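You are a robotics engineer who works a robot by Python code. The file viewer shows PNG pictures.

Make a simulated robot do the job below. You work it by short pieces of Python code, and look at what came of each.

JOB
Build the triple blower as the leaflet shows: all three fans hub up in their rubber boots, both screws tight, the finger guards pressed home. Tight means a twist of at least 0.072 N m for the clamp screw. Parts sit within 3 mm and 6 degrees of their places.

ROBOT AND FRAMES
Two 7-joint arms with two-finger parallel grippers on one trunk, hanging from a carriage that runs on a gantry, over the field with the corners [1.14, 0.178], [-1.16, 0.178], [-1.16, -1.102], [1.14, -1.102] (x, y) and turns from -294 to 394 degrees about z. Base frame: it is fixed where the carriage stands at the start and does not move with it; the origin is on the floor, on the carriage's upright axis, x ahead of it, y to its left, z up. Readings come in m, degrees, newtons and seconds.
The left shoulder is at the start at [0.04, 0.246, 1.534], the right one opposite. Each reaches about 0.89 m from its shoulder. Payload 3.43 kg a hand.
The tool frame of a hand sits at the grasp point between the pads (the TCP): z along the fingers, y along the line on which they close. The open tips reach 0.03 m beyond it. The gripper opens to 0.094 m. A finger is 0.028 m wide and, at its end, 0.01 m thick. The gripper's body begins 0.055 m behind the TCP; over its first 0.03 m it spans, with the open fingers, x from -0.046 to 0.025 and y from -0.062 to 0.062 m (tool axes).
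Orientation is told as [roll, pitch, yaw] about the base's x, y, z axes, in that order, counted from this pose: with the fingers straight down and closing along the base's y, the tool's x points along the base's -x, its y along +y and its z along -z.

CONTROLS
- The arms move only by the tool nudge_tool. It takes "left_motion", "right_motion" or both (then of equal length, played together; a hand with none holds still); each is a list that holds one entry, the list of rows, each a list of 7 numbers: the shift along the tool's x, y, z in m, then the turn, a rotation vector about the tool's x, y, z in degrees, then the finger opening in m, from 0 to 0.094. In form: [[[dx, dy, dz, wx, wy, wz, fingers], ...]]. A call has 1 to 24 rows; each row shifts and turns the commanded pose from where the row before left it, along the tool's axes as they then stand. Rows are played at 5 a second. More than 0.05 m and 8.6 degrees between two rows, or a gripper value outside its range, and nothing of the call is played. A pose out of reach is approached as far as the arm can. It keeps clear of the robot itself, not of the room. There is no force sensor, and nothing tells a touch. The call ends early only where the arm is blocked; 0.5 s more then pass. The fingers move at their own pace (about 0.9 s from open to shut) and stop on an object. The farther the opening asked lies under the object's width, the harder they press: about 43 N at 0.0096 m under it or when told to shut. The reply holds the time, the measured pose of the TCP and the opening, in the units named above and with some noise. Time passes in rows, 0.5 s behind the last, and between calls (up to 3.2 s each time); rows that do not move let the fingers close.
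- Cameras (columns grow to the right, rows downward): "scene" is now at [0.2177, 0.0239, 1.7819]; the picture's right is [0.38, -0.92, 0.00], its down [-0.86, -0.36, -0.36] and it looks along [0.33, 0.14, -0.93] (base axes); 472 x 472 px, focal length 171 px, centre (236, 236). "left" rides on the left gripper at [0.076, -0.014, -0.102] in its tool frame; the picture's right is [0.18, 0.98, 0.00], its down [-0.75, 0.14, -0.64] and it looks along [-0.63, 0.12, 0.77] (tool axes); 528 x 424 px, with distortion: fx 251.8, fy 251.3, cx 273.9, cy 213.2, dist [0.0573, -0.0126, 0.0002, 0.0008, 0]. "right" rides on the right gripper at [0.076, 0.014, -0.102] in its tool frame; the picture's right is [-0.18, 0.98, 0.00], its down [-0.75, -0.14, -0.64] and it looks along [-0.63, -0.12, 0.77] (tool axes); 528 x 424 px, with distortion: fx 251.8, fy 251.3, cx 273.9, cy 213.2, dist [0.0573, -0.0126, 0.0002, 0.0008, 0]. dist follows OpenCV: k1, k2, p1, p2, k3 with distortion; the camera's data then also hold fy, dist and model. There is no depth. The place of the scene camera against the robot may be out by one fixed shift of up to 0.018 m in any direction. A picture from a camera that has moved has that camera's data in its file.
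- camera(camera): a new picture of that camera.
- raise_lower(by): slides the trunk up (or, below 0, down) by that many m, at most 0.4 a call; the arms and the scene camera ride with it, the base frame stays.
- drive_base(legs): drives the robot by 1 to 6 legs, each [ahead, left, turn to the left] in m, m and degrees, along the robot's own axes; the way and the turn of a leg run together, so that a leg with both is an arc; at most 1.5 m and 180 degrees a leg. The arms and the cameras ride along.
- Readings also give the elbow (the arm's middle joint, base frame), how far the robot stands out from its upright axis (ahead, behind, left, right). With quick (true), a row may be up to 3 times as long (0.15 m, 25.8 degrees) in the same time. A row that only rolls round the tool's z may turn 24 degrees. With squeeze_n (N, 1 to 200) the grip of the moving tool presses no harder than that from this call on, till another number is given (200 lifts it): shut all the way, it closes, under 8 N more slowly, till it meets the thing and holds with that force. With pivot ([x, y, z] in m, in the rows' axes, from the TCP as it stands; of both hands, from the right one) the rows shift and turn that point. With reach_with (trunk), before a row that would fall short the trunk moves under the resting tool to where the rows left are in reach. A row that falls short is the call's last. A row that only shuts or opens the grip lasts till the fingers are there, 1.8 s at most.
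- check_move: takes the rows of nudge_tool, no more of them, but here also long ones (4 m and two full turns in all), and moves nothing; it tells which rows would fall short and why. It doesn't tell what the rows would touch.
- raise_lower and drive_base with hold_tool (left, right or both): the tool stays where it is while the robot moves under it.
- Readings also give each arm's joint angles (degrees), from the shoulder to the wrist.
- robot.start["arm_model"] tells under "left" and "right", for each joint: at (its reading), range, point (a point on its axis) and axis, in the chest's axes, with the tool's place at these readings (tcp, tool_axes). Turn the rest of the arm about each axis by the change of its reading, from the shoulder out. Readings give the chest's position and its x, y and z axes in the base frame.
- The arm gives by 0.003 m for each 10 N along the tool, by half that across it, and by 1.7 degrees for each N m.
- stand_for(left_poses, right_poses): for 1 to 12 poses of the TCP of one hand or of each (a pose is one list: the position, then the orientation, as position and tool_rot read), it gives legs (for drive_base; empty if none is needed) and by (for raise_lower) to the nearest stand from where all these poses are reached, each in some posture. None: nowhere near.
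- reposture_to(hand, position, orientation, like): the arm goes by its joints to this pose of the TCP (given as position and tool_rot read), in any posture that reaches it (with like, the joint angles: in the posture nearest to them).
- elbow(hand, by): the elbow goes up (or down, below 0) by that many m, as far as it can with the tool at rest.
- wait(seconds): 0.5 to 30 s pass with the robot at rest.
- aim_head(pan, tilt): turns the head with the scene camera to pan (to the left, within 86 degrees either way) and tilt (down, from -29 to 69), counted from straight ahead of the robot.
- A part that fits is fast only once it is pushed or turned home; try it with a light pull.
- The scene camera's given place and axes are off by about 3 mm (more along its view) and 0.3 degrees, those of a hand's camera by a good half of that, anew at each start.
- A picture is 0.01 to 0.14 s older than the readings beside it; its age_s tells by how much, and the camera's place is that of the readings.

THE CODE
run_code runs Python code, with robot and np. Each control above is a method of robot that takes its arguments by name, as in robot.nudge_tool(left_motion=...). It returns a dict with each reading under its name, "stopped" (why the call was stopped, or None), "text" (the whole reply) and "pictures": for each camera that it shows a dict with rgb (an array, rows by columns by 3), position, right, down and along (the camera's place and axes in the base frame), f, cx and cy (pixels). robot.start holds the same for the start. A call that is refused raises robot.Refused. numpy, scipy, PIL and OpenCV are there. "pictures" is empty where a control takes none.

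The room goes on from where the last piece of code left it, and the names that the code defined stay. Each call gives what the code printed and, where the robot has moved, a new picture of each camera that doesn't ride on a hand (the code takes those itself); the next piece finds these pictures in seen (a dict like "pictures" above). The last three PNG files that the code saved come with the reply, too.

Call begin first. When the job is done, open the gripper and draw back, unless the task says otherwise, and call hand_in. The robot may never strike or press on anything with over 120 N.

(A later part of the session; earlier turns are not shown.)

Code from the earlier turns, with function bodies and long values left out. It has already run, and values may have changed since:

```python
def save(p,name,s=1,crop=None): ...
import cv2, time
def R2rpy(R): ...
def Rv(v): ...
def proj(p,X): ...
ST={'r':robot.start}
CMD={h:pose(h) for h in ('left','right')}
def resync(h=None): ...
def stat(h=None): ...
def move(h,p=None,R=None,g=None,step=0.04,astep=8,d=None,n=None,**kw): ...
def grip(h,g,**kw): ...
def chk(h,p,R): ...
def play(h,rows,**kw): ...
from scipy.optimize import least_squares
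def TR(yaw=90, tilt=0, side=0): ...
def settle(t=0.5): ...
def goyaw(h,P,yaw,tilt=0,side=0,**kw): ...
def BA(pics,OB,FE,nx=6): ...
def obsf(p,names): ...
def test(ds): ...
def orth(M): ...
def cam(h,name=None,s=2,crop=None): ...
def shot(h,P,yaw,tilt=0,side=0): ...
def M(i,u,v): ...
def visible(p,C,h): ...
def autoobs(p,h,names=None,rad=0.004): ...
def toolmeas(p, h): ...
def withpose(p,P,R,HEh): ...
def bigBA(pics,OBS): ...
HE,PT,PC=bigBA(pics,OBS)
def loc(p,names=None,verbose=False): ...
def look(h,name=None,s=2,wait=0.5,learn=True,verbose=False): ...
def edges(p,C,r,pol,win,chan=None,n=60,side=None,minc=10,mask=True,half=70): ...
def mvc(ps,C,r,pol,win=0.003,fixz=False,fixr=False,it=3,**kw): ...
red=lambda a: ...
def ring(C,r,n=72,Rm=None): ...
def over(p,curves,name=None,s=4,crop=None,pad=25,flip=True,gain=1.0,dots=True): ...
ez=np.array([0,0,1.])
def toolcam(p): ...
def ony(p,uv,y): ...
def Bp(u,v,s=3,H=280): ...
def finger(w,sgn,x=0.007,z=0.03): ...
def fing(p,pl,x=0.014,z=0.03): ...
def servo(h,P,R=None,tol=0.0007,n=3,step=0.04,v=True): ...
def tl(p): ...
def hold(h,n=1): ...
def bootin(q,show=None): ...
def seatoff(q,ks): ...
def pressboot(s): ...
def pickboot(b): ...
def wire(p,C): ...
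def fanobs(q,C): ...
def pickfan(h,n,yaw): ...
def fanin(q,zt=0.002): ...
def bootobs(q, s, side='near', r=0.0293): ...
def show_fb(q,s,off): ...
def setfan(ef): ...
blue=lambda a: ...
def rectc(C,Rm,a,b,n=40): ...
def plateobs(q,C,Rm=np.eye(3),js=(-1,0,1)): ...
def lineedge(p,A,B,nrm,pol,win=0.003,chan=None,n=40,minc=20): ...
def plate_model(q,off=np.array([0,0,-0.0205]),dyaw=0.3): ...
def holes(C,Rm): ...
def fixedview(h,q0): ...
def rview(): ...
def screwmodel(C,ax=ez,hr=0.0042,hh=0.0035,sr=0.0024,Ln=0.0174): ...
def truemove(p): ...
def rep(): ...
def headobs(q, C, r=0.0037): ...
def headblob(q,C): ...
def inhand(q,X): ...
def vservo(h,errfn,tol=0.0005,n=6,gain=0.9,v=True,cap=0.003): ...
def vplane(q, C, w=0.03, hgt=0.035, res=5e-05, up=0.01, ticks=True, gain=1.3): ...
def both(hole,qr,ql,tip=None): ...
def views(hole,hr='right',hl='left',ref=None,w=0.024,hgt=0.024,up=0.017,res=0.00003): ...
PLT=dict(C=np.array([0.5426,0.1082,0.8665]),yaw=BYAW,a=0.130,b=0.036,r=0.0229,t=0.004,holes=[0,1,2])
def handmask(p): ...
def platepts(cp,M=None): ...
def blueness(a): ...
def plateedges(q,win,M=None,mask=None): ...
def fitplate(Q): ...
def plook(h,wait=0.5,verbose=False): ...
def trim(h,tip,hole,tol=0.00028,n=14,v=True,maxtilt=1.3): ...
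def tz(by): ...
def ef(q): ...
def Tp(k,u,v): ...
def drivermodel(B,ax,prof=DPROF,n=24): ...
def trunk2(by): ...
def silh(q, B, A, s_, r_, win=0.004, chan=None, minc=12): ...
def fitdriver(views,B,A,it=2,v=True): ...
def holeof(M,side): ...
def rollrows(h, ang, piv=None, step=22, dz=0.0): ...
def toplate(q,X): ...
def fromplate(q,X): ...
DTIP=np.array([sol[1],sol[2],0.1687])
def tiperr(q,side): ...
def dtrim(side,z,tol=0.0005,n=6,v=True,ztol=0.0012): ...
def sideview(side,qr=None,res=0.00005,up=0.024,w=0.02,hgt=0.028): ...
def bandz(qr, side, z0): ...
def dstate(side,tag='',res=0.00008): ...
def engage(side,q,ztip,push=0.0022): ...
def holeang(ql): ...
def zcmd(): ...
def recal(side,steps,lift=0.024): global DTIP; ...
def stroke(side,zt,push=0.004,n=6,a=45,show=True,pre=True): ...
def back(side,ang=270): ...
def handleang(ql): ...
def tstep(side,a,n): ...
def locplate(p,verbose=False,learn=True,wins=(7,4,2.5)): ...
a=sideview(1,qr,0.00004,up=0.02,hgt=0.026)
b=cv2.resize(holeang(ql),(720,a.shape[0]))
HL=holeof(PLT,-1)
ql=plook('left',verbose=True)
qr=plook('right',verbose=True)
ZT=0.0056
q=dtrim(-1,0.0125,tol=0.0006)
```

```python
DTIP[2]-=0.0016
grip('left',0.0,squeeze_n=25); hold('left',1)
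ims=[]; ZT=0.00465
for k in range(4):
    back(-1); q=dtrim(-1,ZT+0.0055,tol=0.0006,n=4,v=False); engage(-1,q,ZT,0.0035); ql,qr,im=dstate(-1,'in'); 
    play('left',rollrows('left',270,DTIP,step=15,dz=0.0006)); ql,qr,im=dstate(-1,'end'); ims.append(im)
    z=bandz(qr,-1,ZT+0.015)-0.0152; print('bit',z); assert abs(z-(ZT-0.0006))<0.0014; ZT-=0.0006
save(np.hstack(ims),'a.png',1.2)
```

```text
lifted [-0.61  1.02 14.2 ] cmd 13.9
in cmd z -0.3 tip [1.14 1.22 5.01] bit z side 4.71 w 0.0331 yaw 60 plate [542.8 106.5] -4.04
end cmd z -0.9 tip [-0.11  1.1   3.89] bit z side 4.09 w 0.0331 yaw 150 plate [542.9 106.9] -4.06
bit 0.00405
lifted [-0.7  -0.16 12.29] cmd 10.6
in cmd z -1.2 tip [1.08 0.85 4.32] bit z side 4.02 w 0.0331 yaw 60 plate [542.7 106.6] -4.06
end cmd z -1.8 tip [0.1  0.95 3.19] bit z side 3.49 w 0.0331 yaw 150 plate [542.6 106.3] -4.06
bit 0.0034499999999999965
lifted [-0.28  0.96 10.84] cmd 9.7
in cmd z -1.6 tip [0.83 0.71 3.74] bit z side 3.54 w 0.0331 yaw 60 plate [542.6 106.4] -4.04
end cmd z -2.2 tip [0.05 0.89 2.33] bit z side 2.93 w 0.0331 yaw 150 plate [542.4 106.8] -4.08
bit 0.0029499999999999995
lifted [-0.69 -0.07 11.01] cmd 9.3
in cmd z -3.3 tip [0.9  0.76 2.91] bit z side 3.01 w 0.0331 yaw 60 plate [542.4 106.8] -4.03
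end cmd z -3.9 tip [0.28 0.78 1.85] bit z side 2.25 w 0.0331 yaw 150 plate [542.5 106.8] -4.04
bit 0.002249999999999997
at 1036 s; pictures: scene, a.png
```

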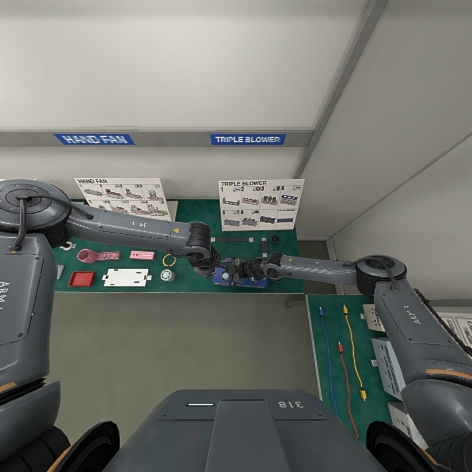

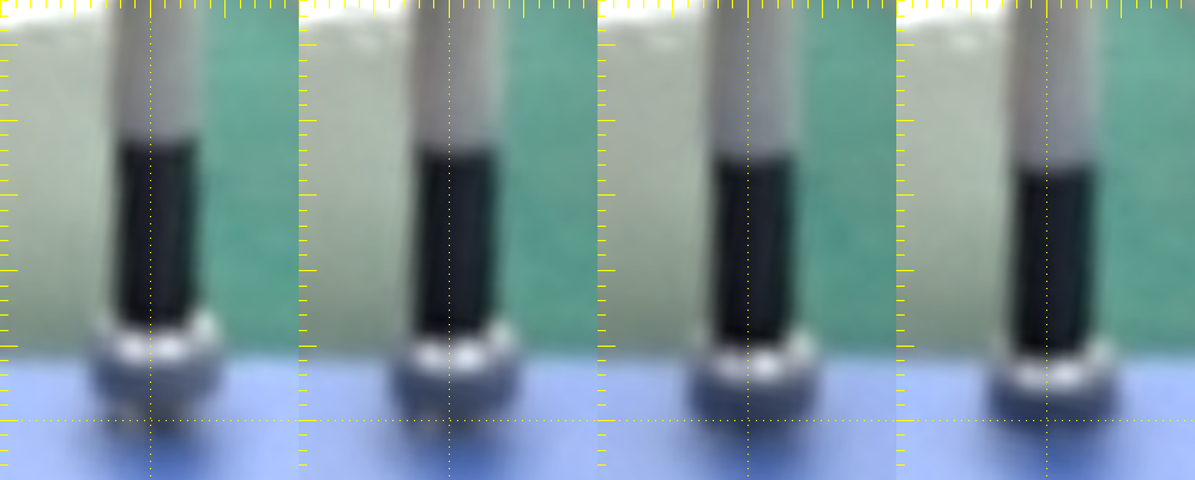

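```python
back(-1); q=dtrim(-1,ZT+0.0055,tol=0.0006,n=4,v=False); engage(-1,q,ZT,0.0035); dstate(-1,'in')
play('left',rollrows('left',270,DTIP,step=15,dz=0.0006)); dstate(-1,'end'); ZT-=0.0006
back(-1); grip('left',0.0,squeeze_n=12); hold('left',1)
stroke(-1,ZT,push=0.0035,n=6,a=45)
```

```text
lifted [ 0.14 -0.55 10.56] cmd 7.6
in cmd z -4.2 tip [0.83 0.59 2.13] bit z side 2.33 w 0.0331 yaw 60 plate [543.1 106.8] -4.07
end cmd z -4.8 tip [0.25 0.8  1.25] bit z side 1.55 w 0.0331 yaw 150 plate [543.1 106.8] -4.07
lifted [ 0.23 -0.1  10.58] cmd 6.7
in cmd z -6.0 tip [0.78 0.55 1.68] bit z side 1.68 w 0.033 yaw 60 plate [542.4 106.7] -4.06
45 cmd z -6.1 tip [1.35 0.7  1.89] bit z side 1.49 w 0.033 yaw 15 plate [542.5 106.7] -4.08
90 cmd z -6.2 tip [0.9  0.21 1.  ] bit z side 1.40 w 0.033 yaw -30 plate [542.4 106.7] -4.05
135 cmd z -6.3 tip [1.   0.23 0.7 ] bit z side 1.30 w 0.033 yaw -75 plate [542.5 106.8] -4.04
180 cmd z -6.4 tip [0.76 0.15 1.1 ] bit z side 1.20 w 0.033 yaw -120 plate [542.5 106.8] -4.07
225 cmd z -6.5 tip [0.64 0.67 0.89] bit z side 1.19 w 0.033 yaw -165 plate [542.7 107.2] -4.07
270 cmd z -6.6 tip [0.26 1.19 0.49] bit z side 1.29 w 0.033 yaw 150 plate [542.8 107. ] -4.13
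at 1069 s; pictures: scene, a.png
```

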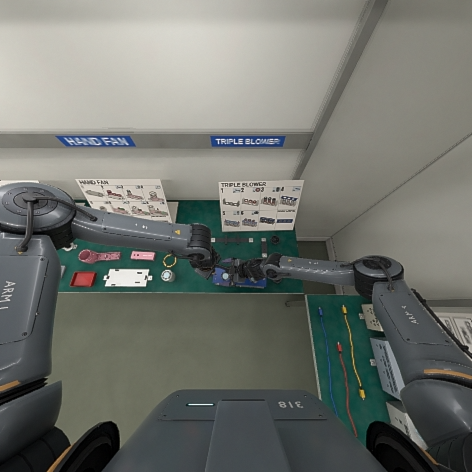

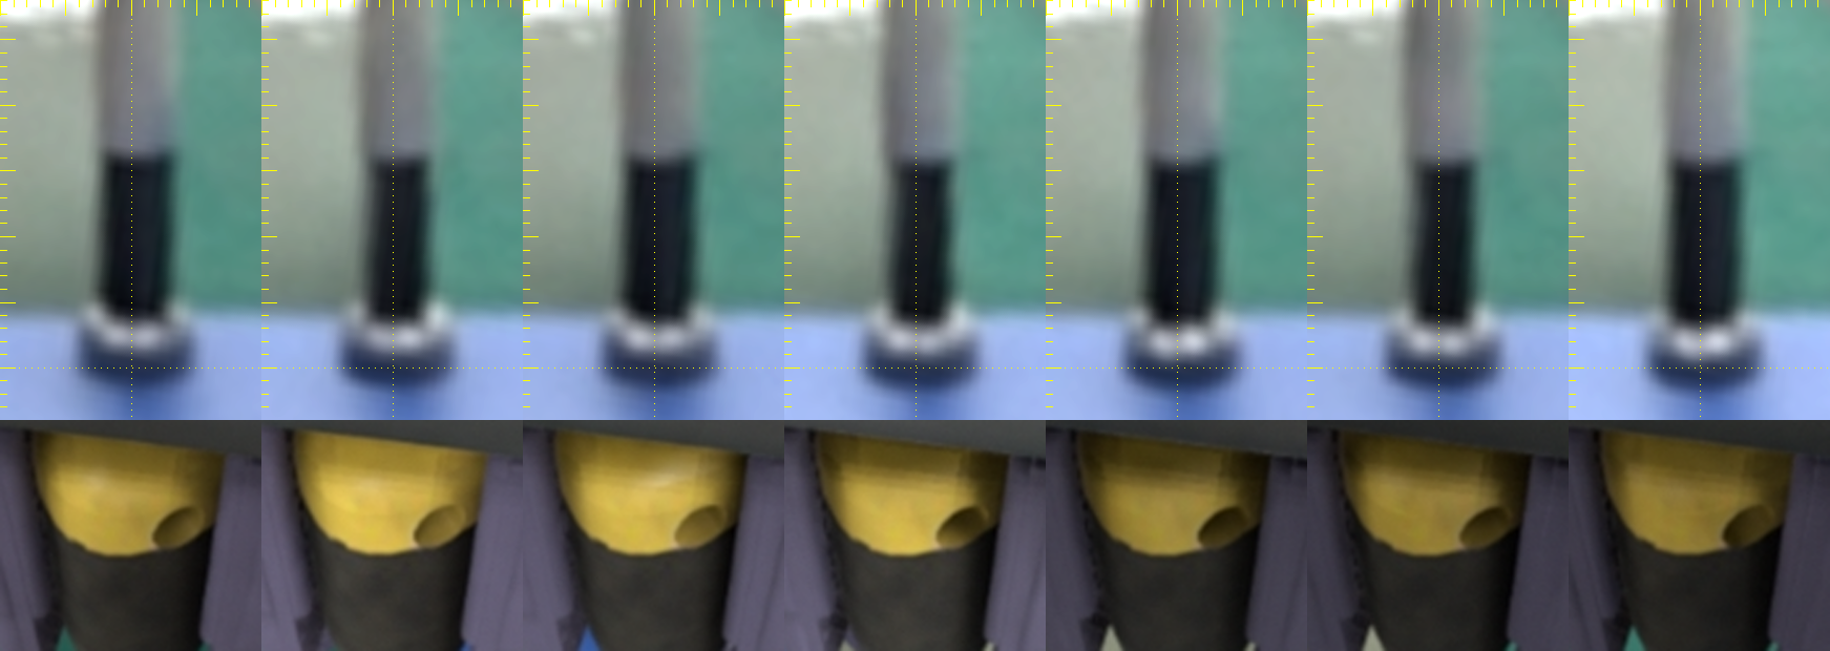

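```python
ZT=0.0012; back(-1); stroke(-1,ZT,push=0.0037,n=6,a=22)
```

```text
lifted [0.45 1.34 8.17] cmd 4.9
in cmd z -6.7 tip [1.07 0.56 0.75] bit z side 1.15 w 0.0328 yaw 60 plate [542.8 107.1] -4.02
22 cmd z -6.8 tip [ 0.95 -0.68  0.56] bit z side 1.16 w 0.0328 yaw 38 plate [542.8 107.2] -3.97
44 cmd z -6.8 tip [ 1.15 -0.02  0.84] bit z side 1.14 w 0.0332 yaw 16 plate [542.8 107.2] -3.98
66 cmd z -6.9 tip [ 0.13 -0.09  0.27] bit z side 1.17 w 0.0329 yaw -6 plate [542.8 107.2] -4.0
88 cmd z -6.9 tip [0.34 0.07 0.34] bit z side 1.14 w 0.0327 yaw -28 plate [542.8 107.2] -4.0
110 cmd z -6.9 tip [0.61 0.31 0.94] bit z side 1.14 w 0.0329 yaw -49 plate [542.8 107.3] -4.01
132 cmd z -7.0 tip [0.72 0.19 0.9 ] bit z side 1.20 w 0.0332 yaw -71 plate [542.7 107.3] -4.0
at 1085 s; pictures: scene, a.png
```

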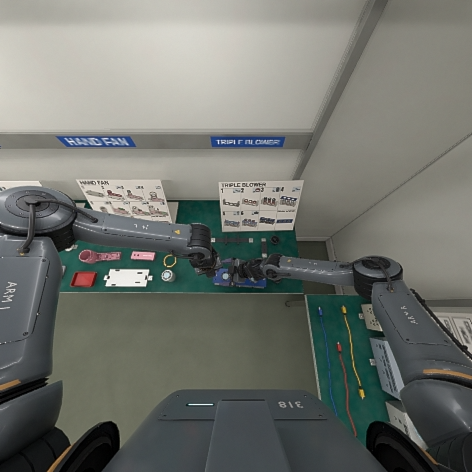

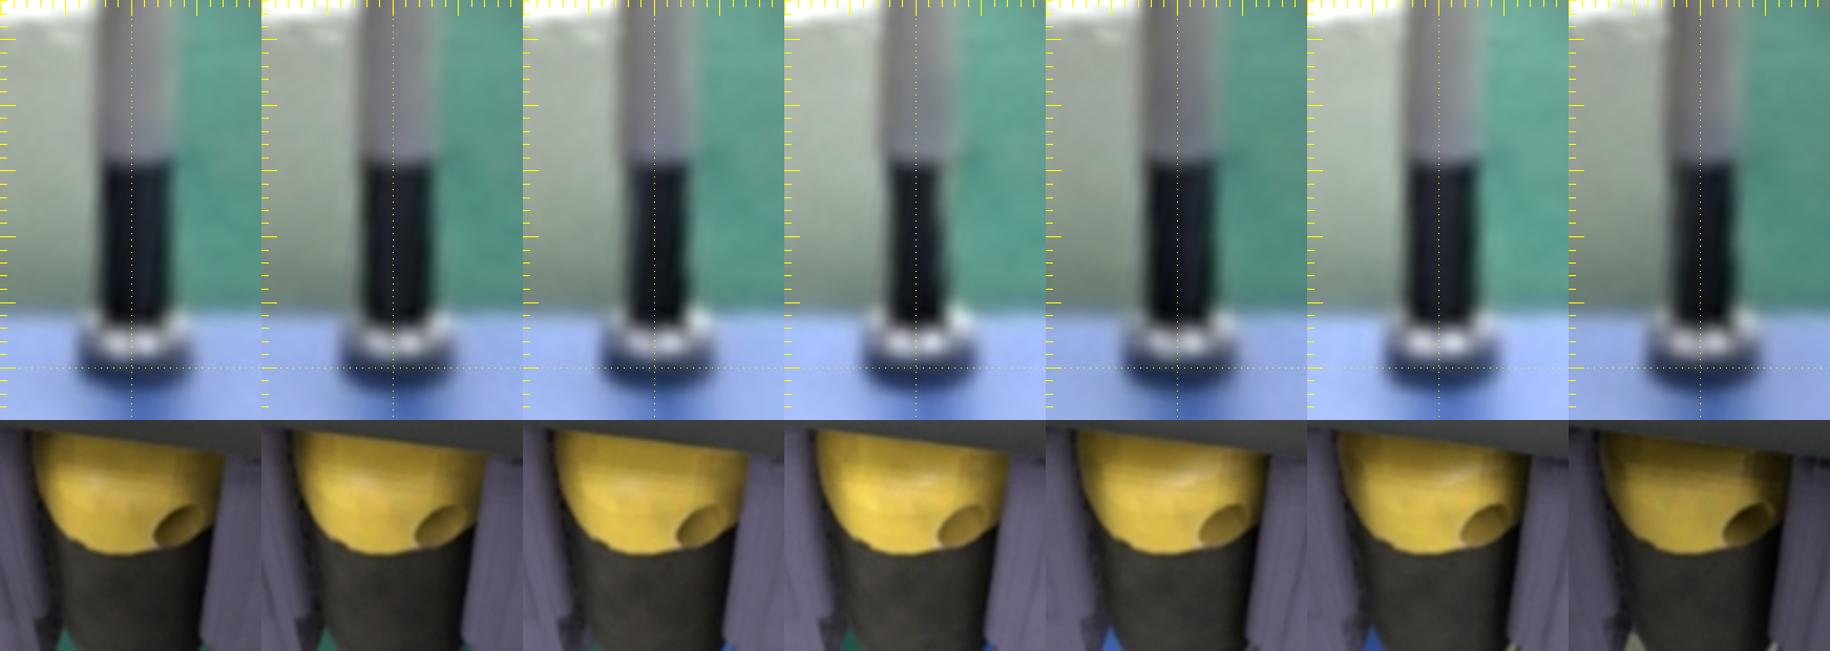

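```python
def holeimg(ql): return cv2.GaussianBlur(ql['rgb'][190:232,240:318].astype(np.float32)[...,0],(0,0),0.8)
def tighten(side,a=15,nmax=9):
    ims=[];hs=[]; ref=holeimg(plook('left',0)); ref=(ref-ref.mean())/ref.std()
    for k in range(nmax):
        play('left',rollrows('left',a,DTIP,step=7.5)); ql,qr,im=dstate(side,'+%d'%(a*(k+1))); ims.append(im); hs.append(holeang(ql))
        cur=holeimg(ql); cur=(cur-cur.mean())/cur.std()
        g=lambda x:x-cv2.GaussianBlur(x,(0,0),4)
        cc=np.corrcoef(g(ref)[2:22,8:50].ravel(),g(cur)[2:22,8:50].ravel())[0,1]; print('    likeness',round(cc,2))
        if cc<0.45: break
    ims=ims[-7:];hs=hs[-7:]
    save(np.vstack([np.hstack(ims),np.hstack([cv2.resize(h,(ims[0].shape[1],220)) for h in hs])]),'a.png',1.05)
tighten(-1,15,5)
```

```text
+15 cmd z -7.0 tip [0.86 0.11 0.76] bit z side 1.16 w 0.0332 yaw -86 plate [542.7 107.3] -4.01
    likeness 0.96
+30 cmd z -7.0 tip [0.84 0.01 0.28] bit z side 1.18 w 0.033 yaw -101 plate [542.6 107.3] -4.01
    likeness 0.94
+45 cmd z -7.0 tip [0.59 0.62 0.28] bit z side 1.18 w 0.0332 yaw -116 plate [542.6 107.3] -4.0
    likeness 0.93
+60 cmd z -7.0 tip [ 0.5   0.29 -0.79] bit z side 1.21 w 0.0333 yaw -131 plate [542.5 107.3] -4.02
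    likeness 0.64
+75 cmd z -7.0 tip [ 0.31  0.17 -1.78] bit z side 1.12 w 0.0314 yaw -147 plate [542.6 107.3] -4.01
    likeness 0.67
at 1092 s; pictures: scene, a.png
```

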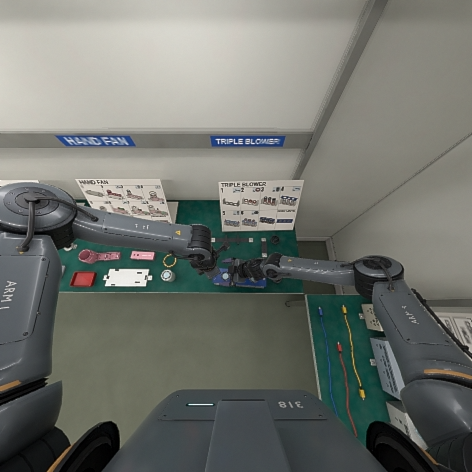

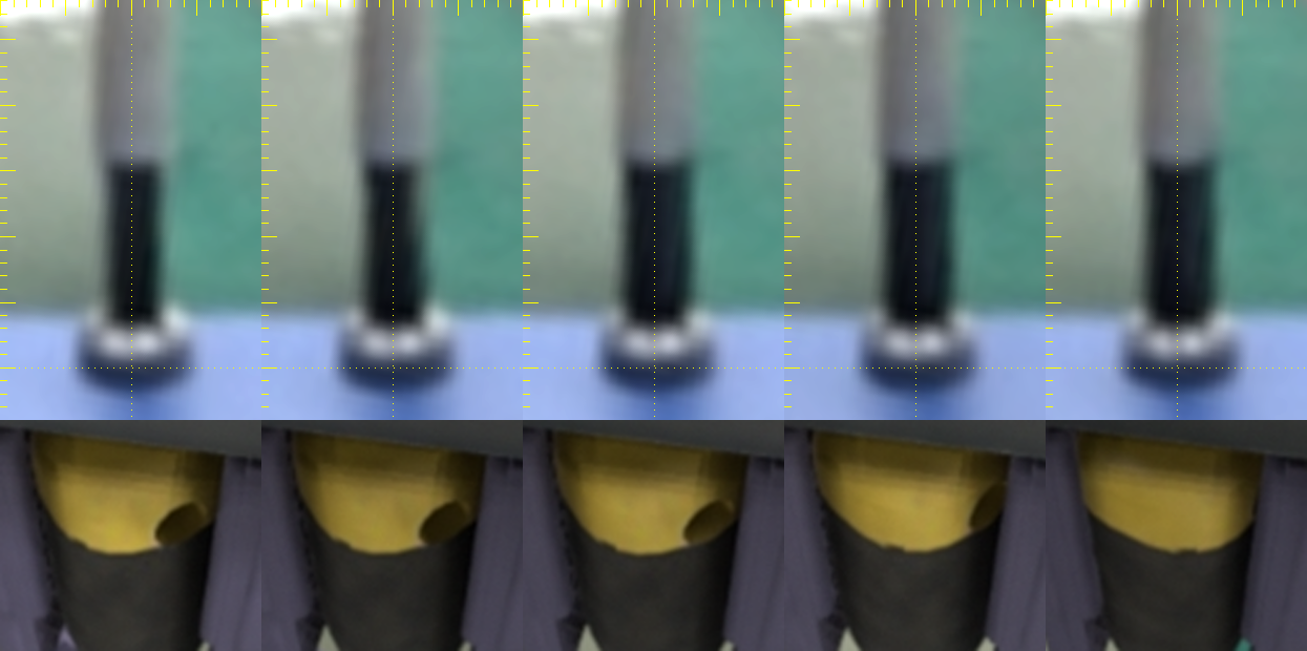

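```python
def snug(side,a=6,nmax=12,dw=0.0008):
    ims=[];hs=[]; w0=ST['r']['left_grip_width']
    for k in range(nmax):
        play('left',rollrows('left',a,DTIP,step=3)); ql,qr,im=dstate(side,'+%d'%(a*(k+1))); ims.append(im); hs.append(holeang(ql))
        w0=min(w0,ql['w'])
        if ql['w']>w0+dw: break
    ims=ims[-7:];hs=hs[-7:]
    save(np.vstack([np.hstack(ims),np.hstack([cv2.resize(h,(ims[0].shape[1],220)) for h in hs])]),'a.png',1.05)
move('left',d=[0,0,-0.002]); snug(-1)
```

```text
+6 cmd z -9.0 tip [ 0.63  0.83 -1.95] bit z side 1.15 w 0.0302 yaw -152 plate [542.5 107.4] -3.97
+12 cmd z -9.0 tip [ 0.65  0.81 -2.05] bit z side 1.15 w 0.0298 yaw -156 plate [542.5 107.2] -4.12
+18 cmd z -9.0 tip [-0.81 -0.02 -1.48] bit z side 1.22 w 0.0299 yaw -163 plate [542.6 101.2] -8.96
+24 cmd z -9.0 tip [-3.66  2.29 -1.98] bit z side -6.08 w 0.0299 yaw -169 plate [543.1 103.7] -4.31
+30 cmd z -9.0 tip [ 2.46  1.39 -2.71] bit z side -7.31 w 0.0302 yaw -176 plate [542.8 106.6] -3.95
+36 cmd z -9.0 tip [-1.53 -1.36 -2.93] bit z side -7.43 w 0.0311 yaw 177 plate [542.7 107.7] -3.98
at 1100 s; pictures: scene, a.png
```

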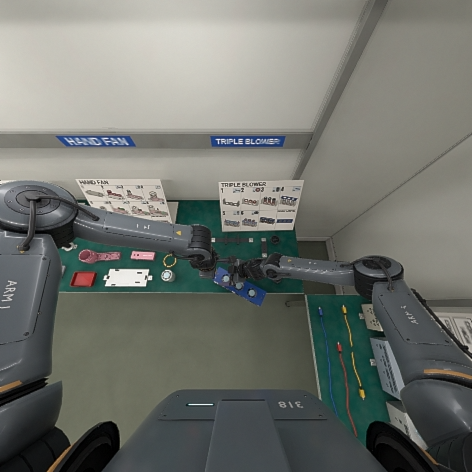

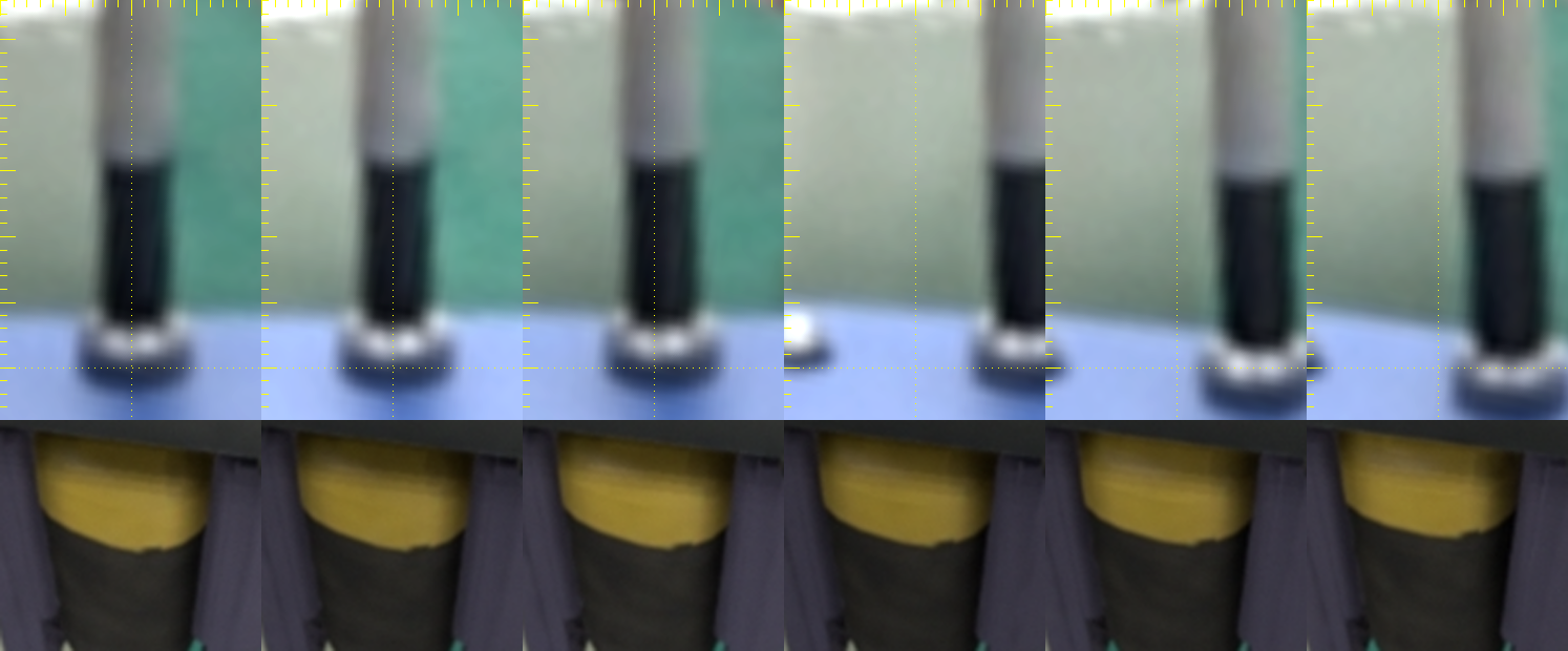

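```python
ps=cam('scene'); pl=cam('left'); pr=cam('right'); stat()
save(ps,'s.png',8,(190,235,310,325))
save(np.hstack([np.rot90(pr['rgb'][:280],2),np.rot90(pl['rgb'][:280],2)]),'a.png',1.7)
```

```text
left [0.425, 0.1139, 1.0271] [-0.1, 0.0, 176.6] w 0.0311 q [91.2, 20.2, -127.4, 110.8, -54.5, -11.4, -97.1] err mm [-1.8  2.2  5.8]
right [0.4793, 0.1225, 0.9107] [-0.4, -44.0, 176.2] w 0.0941 q [53.0, 23.0, -110.2, 84.1, -12.9, -4.0, 49.3] err mm [1.3 1.5 2.7]
at 1100 s; pictures: s.png, a.png
```

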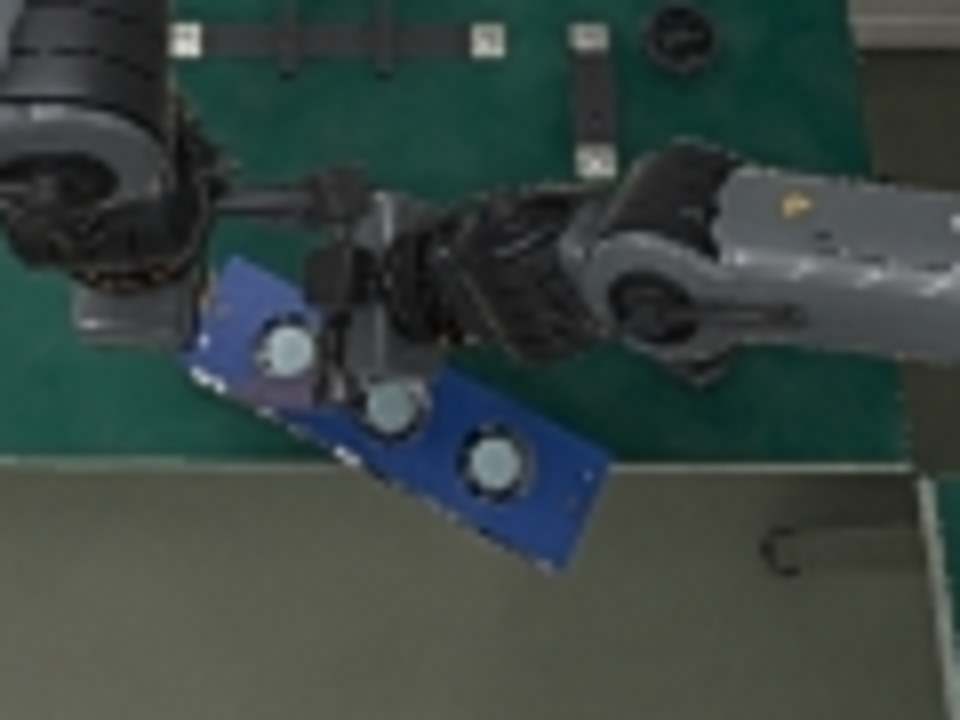

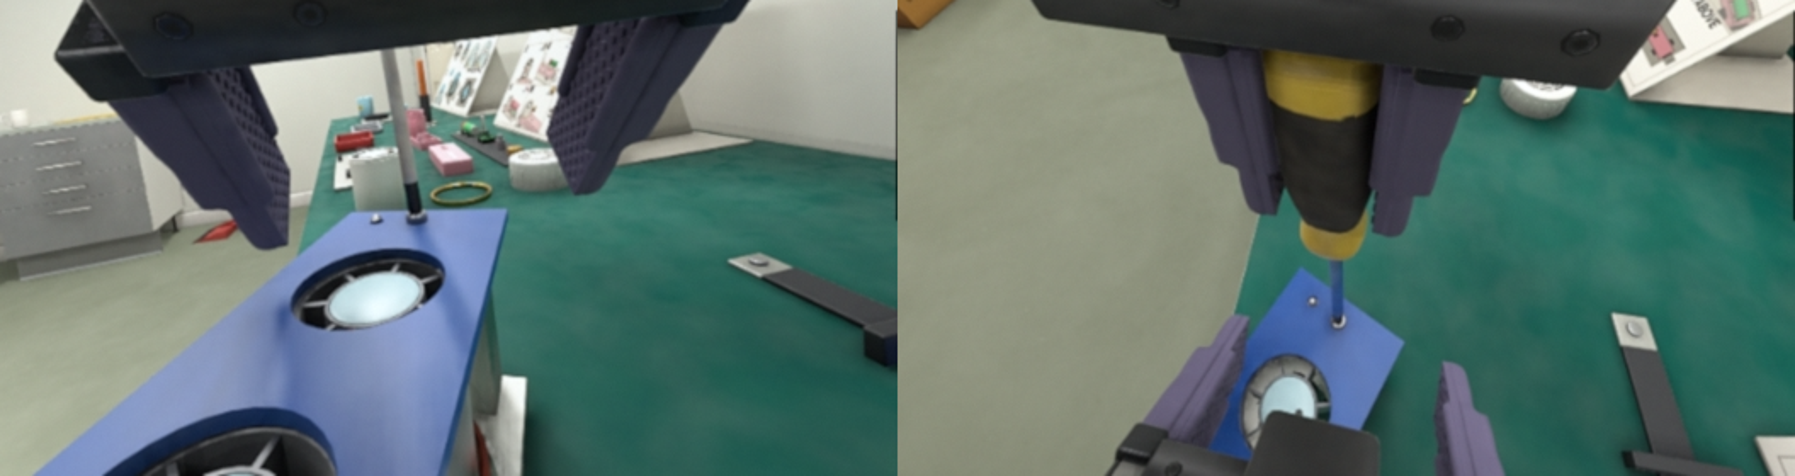

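```python
move('right',d=[0.02,0,0.035],step=0.015)
move('right',[0.60,0.035,0.96],TR(152,20),step=0.03); settle(); p=cam('right'); stat()
Hn=np.array([0.425,0.118,0.8669]); best=None
for yaw in (-24,-26,-28,-30,-32):
    PLT['yaw']=yaw; PLT['C']=Hn+Rv([0,0,yaw])[:,0]*0.118
    q=locplate(p,True,learn=False,wins=(9,6,4,2.5))
    sc=len(q['edges'][0])/(q['res']+0.1) if q['feat'] else 0
    if best is None or sc>best[0]: best=(sc,q)
q=best[1]; PLT.update(C=q['M']['C'],yaw=q['M']['yaw']); q=locplate(p,True); print(PLT)
over(q,[rectc(PLT['C'],Rv([0,0,PLT['yaw']]),0.13,0.036)]+[ring(PLT['C']+Rv([0,0,PLT['yaw']])[:,0]*0.07*j,0.0229) for j in (-1,0,1)],'a.png',3,crop=(60,0,470,270))
```

```text
left [0.4241, 0.1158, 1.0275] [-0.2, -0.2, 176.8] w 0.031 q [91.2, 20.2, -127.4, 110.9, -54.6, -11.4, -97.0] err mm [-2.7  4.1  6.2]
right [0.6021, 0.0359, 0.9599] [-0.2, -20.1, 152.1] w 0.0941 q [56.4, 37.8, -109.4, 116.6, -36.3, -42.3, 83.7] err mm [ 2.1  0.9 -0.1]
locplate right [-0.62  0.43  0.37  0.01  0.01  0.02  5.6  -3.89 -3.25] [ 65 122  27] res 0.1
locplate right [-0.8   0.06  0.37  0.    0.01  0.01  7.17 -0.53 -1.27] [ 65 122  27] res 0.1
locplate right [-0.98 -0.31  0.37 -0.    0.02  0.    8.85  2.77  0.72] [ 65 122  27] res 0.1
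locplate right [-1.18 -0.67  0.36 -0.01  0.02 -0.01 10.65  6.02  2.71] [ 65 122  27] res 0.1
locplate right [-1.39 -1.02  0.37 -0.01  0.02 -0.01 12.55  9.2   4.7 ] [ 65 122  27] res 0.1
locplate right [-0.08  0.    0.35  0.01  0.01  0.    0.75 -0.04 -0.01] [ 65 122  27] res 0.1
{'C': array([0.5385, 0.0657, 0.8669]), 'yaw': np.float64(-27.27502606612352), 'a': 0.13, 'b': 0.03607, 'r': 0.0229, 't': 0.004, 'holes': [0, 1, 2]}
at 1103 s; pictures: scene, a.png
```

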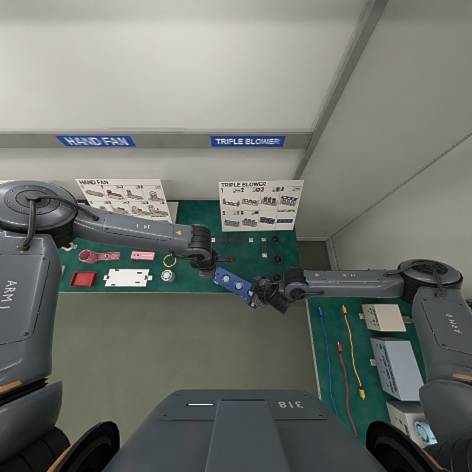

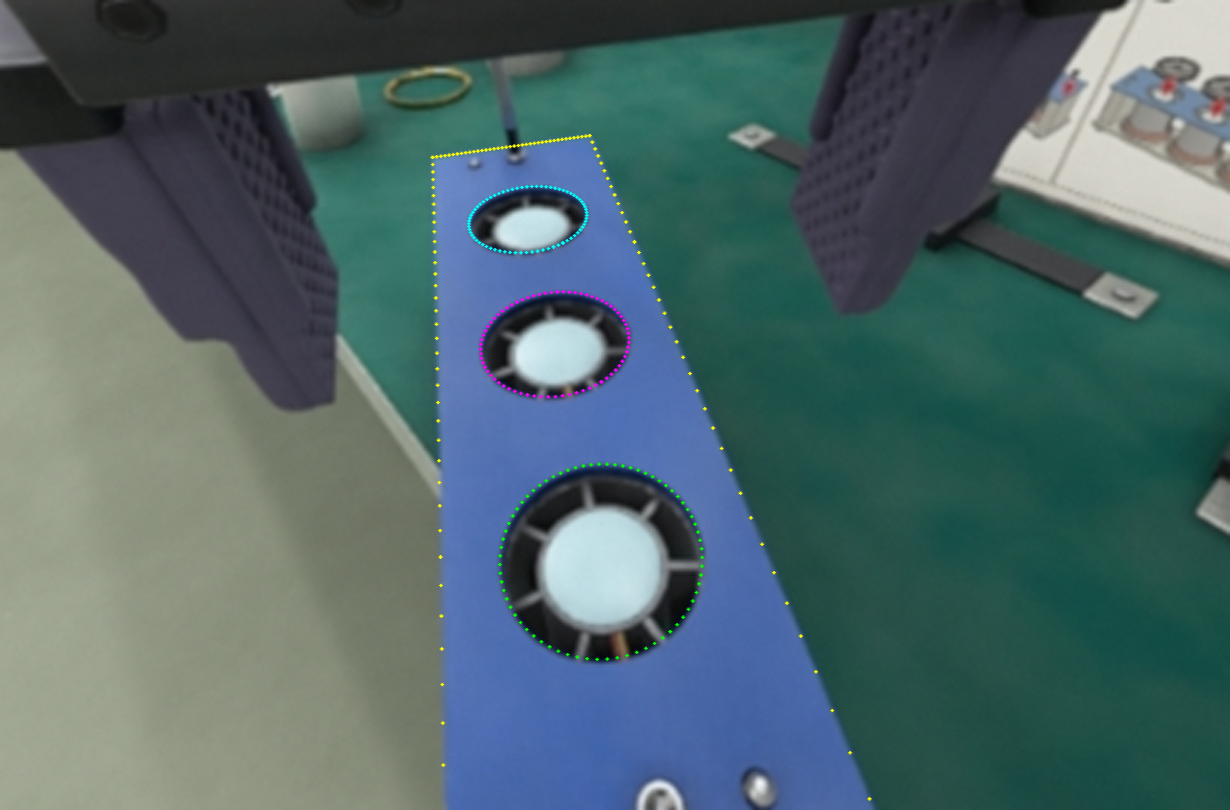

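```python
RG=TR(180+PLT['yaw'],30); GP=PLT['C']-ez*0.002-RG[:,2]*0.012
chk('right',GP+ez*0.06,RG)
move('right',GP+ez*0.06,RG,step=0.02); q=plook('right',verbose=True); print(toplate(q,q['tool'][0])*1000, 'want',(Rv([0,0,PLT['yaw']]).T@(GP-PLT['C']))*1000)
want=Rv([0,0,PLT['yaw']]).T@(GP-PLT['C'])
def ef(q):
    e=want-toplate(q,q['tool'][0]); e[2]=0; return Rv([0,0,PLT['yaw']])@e
move('right',d=ef(q)); chk('right',CMD['right'][0]-ez*0.06,RG)
move('right',d=[0,0,-0.06],step=0.012); q=plook('right',verbose=True); print(toplate(q,q['tool'][0])*1000,R2rpy(q['tool'][1]),q['M']['yaw']); stat()
save(np.rot90(q['rgb'][:280],2),'a.png',2.5)
```

```text
every row is in reach
locplate right [-0.03  0.1   0.4  -0.   -0.03 -0.    0.23 -0.92  0.03] [43 90 27] res 0.1
[ 5.4693  1.8904 69.3495] want [5.8124 0.2115 8.3923]
every row is in reach
locplate right [-0.05  0.04  0.14 -0.04 -0.07 -0.    0.41 -0.37  0.03] [54 69  0] res 0.15
[ 6.6197 -0.7478  7.4479] [ -0.0711 -29.9274 152.8641] -27.22971933271706
left [0.424, 0.1159, 1.0275] [-0.3, -0.1, 176.7] w 0.0309 q [91.2, 20.1, -127.5, 110.8, -54.6, -11.5, -97.0] err mm [-2.8  4.2  6.2]
right [0.5457, 0.0616, 0.8742] [-0.1, -30.0, 152.9] w 0.0941 q [47.5, 28.7, -113.4, 96.2, -9.9, -33.0, 64.2] err mm [ 2.4  0.3 -1.1]
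at 1108 s; pictures: scene, a.png
```

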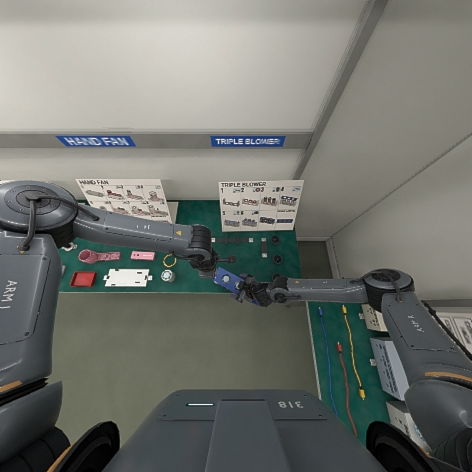

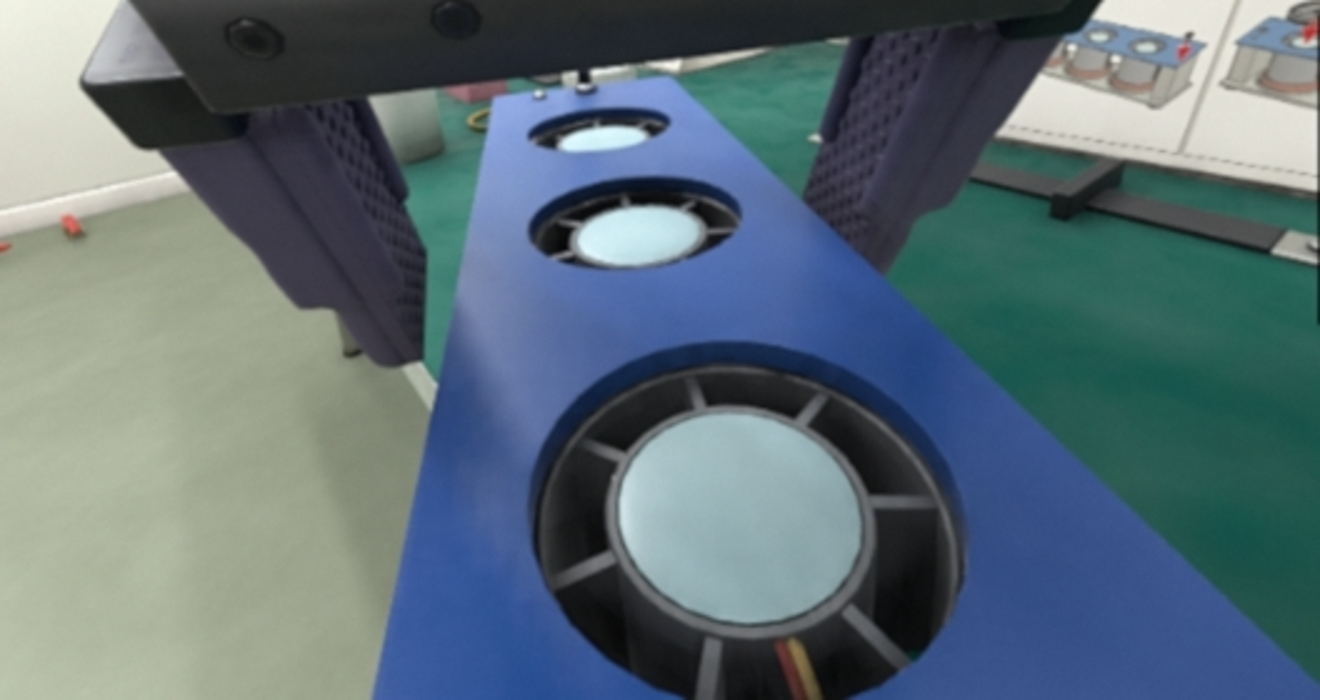

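```python
grip('right',0.0,squeeze_n=43); hold('right',3); stat('right')
assert 0.068<ST['r']['right_grip_width']<0.075
move('left',d=[0,0,0.008],step=0.002); move('left',d=[0,0,0.02],step=0.005); settle(); stat('left')
grip('left',0.0,squeeze_n=25); hold('left',2); resync('left'); move('left',d=[-0.05,0.05,0.04]); 
play('left',rollrows('left',-180,None,step=23)); stat('left')
q=plook('right',verbose=True); print(toplate(q,q['tool'][0])*1000,q['M'])
save(np.rot90(q['rgb'][:280],2),'a.png',2)
```

```text
right [0.5443, 0.0636, 0.8751] [-0.2, -30.0, 152.8] w 0.0752 q [47.5, 28.7, -113.3, 96.1, -9.9, -33.0, 64.2] err mm [ 1.   2.3 -0.2]
Traceback (most recent call last):
  File "code121", line 3, in <module>
    assert 0.068<ST['r']['right_grip_width']<0.075
           ^^^^^^^^^^^^^^^^^^^^^^^^^^^^^^^^^^^^^^^
AssertionError
at 1110 s; pictures: scene
```

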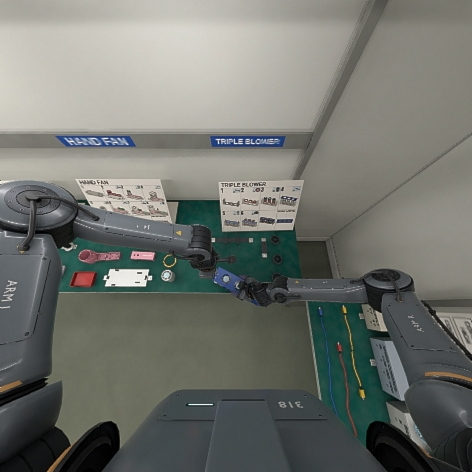

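```python
grip('right',0.094); hold('right',1); move('right',d=RG[:,2]*0.018,step=0.006); q=plook('right',verbose=True); t=toplate(q,q['tool'][0]); print(t*1000)
if abs(t[1])>0.0008: move('right',d=Rv([0,0,PLT['yaw']])@[0,-t[1],0])
grip('right',0.0,squeeze_n=43); hold('right',3); stat('right')
q=plook('right',verbose=True); print(toplate(q,q['tool'][0])*1000,q['M'])
save(np.rot90(q['rgb'][:280],2),'a.png',2)
```

```text
locplate right [-0.04 -0.02 -0.14 -0.05 -0.01  0.    0.38  0.21 -0.05] [28 39  0] res 0.16
[-4.1144  0.0451 -6.8246]
right [0.5358, 0.0689, 0.8588] [-0.3, -30.0, 152.9] w 0.0758 q [46.2, 26.2, -112.9, 91.8, -9.3, -31.5, 63.6] err mm [ 0.5  3.4 -0.9]
locplate right [-0.09 -0.06  0.41 -0.08 -0.02  0.    0.84  0.54 -0.02] [26 29  0] res 0.2
[-4.1735  0.2321 -7.6454] {'C': array([0.5396, 0.0659, 0.8669]), 'yaw': np.float64(-27.290944045504688), 'a': 0.13, 'b': 0.03607, 'r': 0.0229, 't': 0.004, 'holes': [0, 1, 2]}
at 1115 s; pictures: scene, a.png
```

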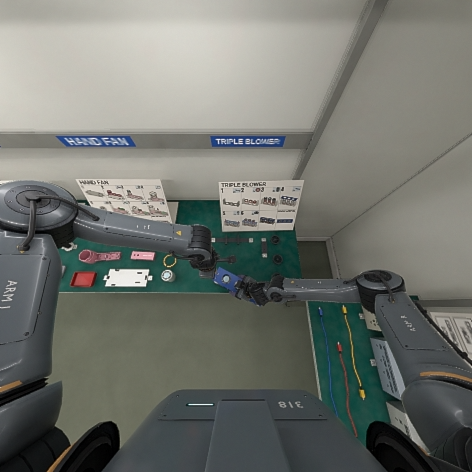

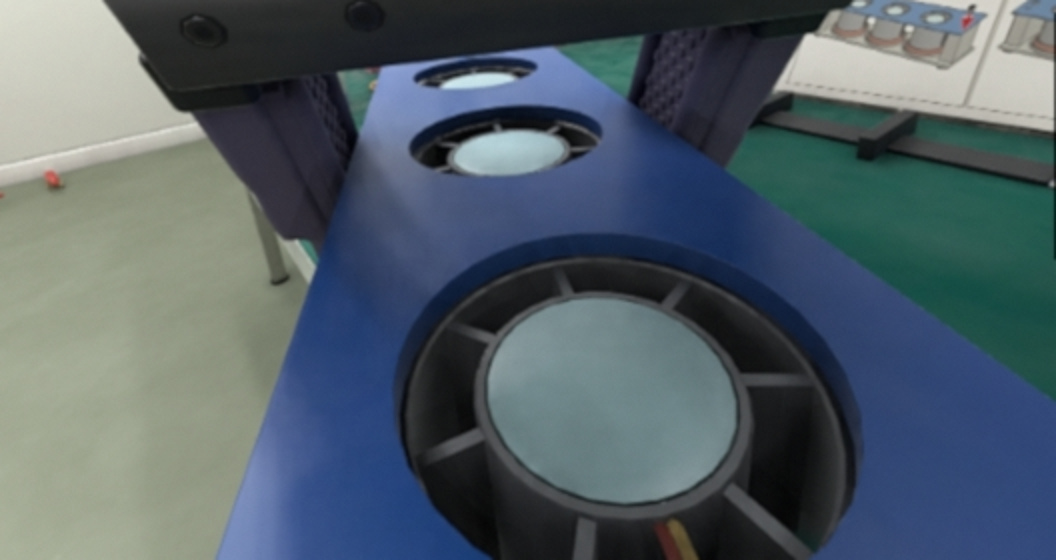

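```python
move('left',d=[0,0,0.008],step=0.002); move('left',d=[0,0,0.02],step=0.005); settle(); stat('left')
grip('left',0.0,squeeze_n=25); hold('left',2); resync('left'); move('left',d=[-0.07,0.06,0.04])
play('left',rollrows('left',-180,None,step=23)); stat()
q=plook('right',verbose=True); print(toplate(q,q['tool'][0])*1000,q['M'])
ql=look('left')
save(np.hstack([np.rot90(q['rgb'][:280],2),np.rot90(ql['rgb'][:280],2)]),'a.png',1.7)
```

```text
left [0.4251, 0.1148, 1.0547] [-0.1, 0.1, 176.9] w 0.0308 q [94.2, 21.4, -125.7, 113.8, -56.7, -9.4, -95.2] err mm [-1.7  3.1  5.4]
left [0.3553, 0.1739, 1.0929] [0.2, 0.1, -3.1] w 0.0303 q [88.4, 37.5, -108.7, 109.3, -71.8, -7.8, 67.4] err mm [-0.2 -0.1 -1.3]
right [0.5352, 0.0676, 0.8584] [-0.3, -30.1, 153.0] w 0.0758 q [47.1, 26.2, -113.8, 92.5, -9.3, -31.7, 64.4] err mm [-0.1  2.1 -1.3]
locplate right [ 0.04  0.03  1.   -0.07  0.   -0.   -0.33 -0.23  0.14] [26 29  0] res 0.15
[-4.1833  0.2048 -7.6822] {'C': array([0.5387, 0.0653, 0.8669]), 'yaw': np.float64(-27.142477035607506), 'a': 0.13, 'b': 0.03607, 'r': 0.0229, 't': 0.004, 'holes': [0, 1, 2]}
at 1124 s; pictures: scene, a.png
```

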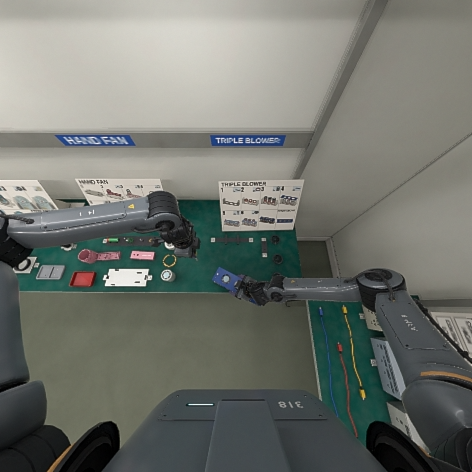

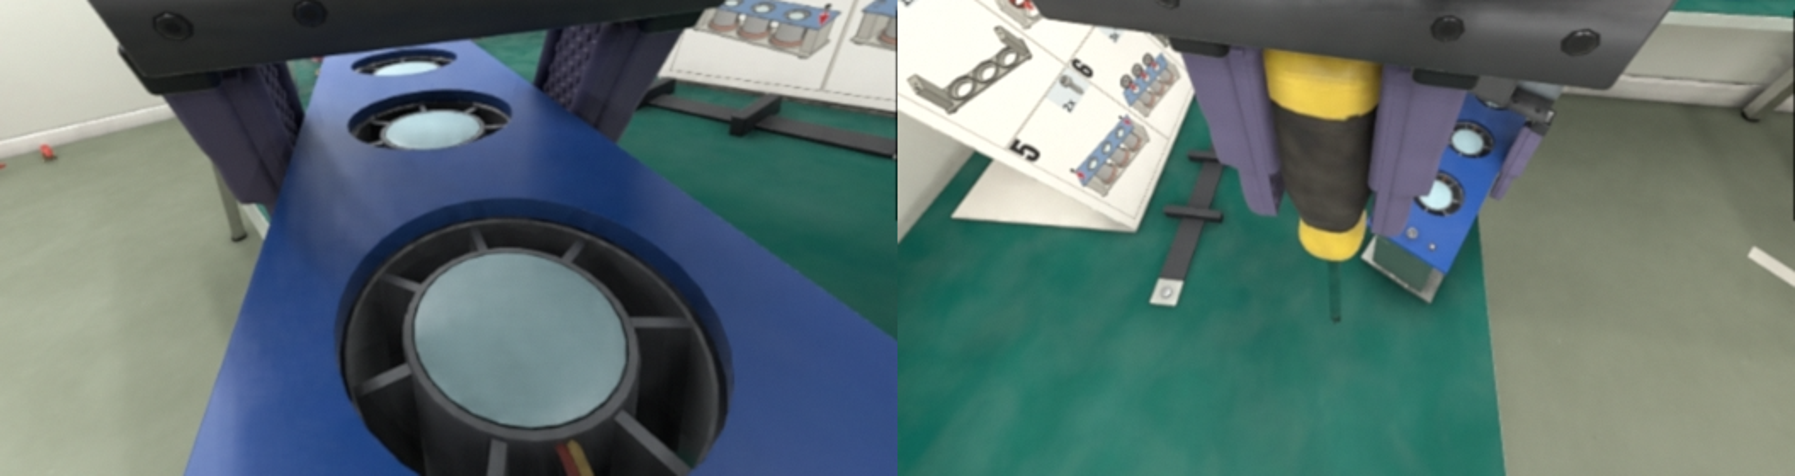

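```python
z0=q['tool'][0][2]
move('right',d=[0,0.002,0.009],step=0.002); settle(); p=cam('right'); t,R=toolmeas(p,'right'); print('rise',(t[2]-z0)*1000,R2rpy(R),p['w'])
d=np.abs(p['rgb'][:200,200:330].astype(float)-q['rgb'][:200,200:330]).mean(); print('change in hand',d)
save(np.hstack([np.rot90(q['rgb'][:280],2),np.rot90(p['rgb'][:280],2)]),'a.png',1.7)
```

```text
rise 9.087194086455973 [ -0.2873 -30.0747 152.8916] 0.0758
change in hand 2.31825641025641
at 1127 s; pictures: scene, a.png
```

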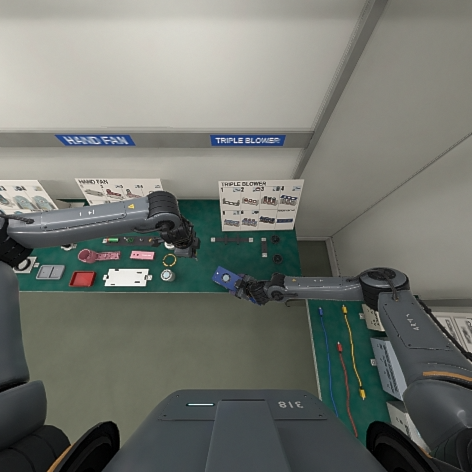

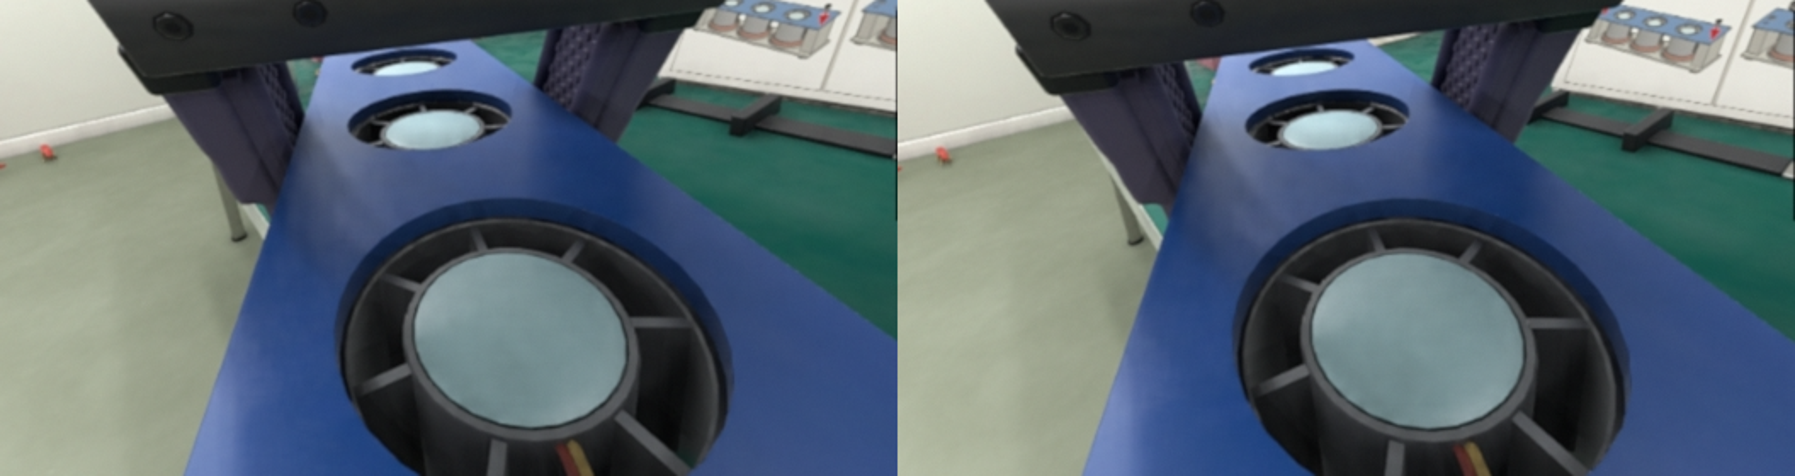

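```python
C0=np.array([0.5429,0.110,0.8669]); dy=-4.3-PLT['yaw']
Pn,Rn=CMD['right']; off=t-PLT['C']-[0,0.002,0]; off[2]=0
tgt=Pn+(C0+Rv([0,0,dy])@off-t)*[1,1,0]
move('right',tgt,Rv([0,0,dy])@Rn,step=0.006,astep=2.5); settle(); p=cam('right'); t2,_=toolmeas(p,'right'); print(t2,(t2[2]-z0)*1000)
move('right',d=[0,0,z0-t2[2]-0.0005],step=0.002); settle(); stat('right')
grip('right',0.094); hold('right',1)
move('right',d=[0.02,0,0.06],step=0.012)
PLT.update(C=C0.copy(),yaw=-4.3)
goyaw('right',[0.62,0.11,0.97],176,10); q=plook('right',verbose=True); q=plook('right',verbose=True); print(PLT)
save(np.rot90(q['rgb'][:280],2),'a.png',2.5)
```

```text
[0.5393 0.1098 0.869 ] 9.790652746240024
right [0.5392, 0.1115, 0.8589] [-0.1, -30.1, 175.5] w 0.0758 q [54.7, 22.4, -115.5, 81.9, -19.4, -10.1, 52.5] err mm [0.  2.8 0.5]
locplate right [ 0.03  0.04  0.16 -0.    0.01  0.   -0.27 -0.33 -0.2 ] [ 65 116   0] res 0.1
locplate right [ 0.02  0.02  0.12  0.    0.01  0.   -0.2  -0.19 -0.1 ] [ 65 116   0] res 0.12
{'C': array([0.5428, 0.1098, 0.8669]), 'yaw': np.float64(-4.4817773429651035), 'a': 0.13, 'b': 0.03607, 'r': 0.0229, 't': 0.004, 'holes': [0, 1, 2]}
at 1138 s; pictures: scene, a.png
```

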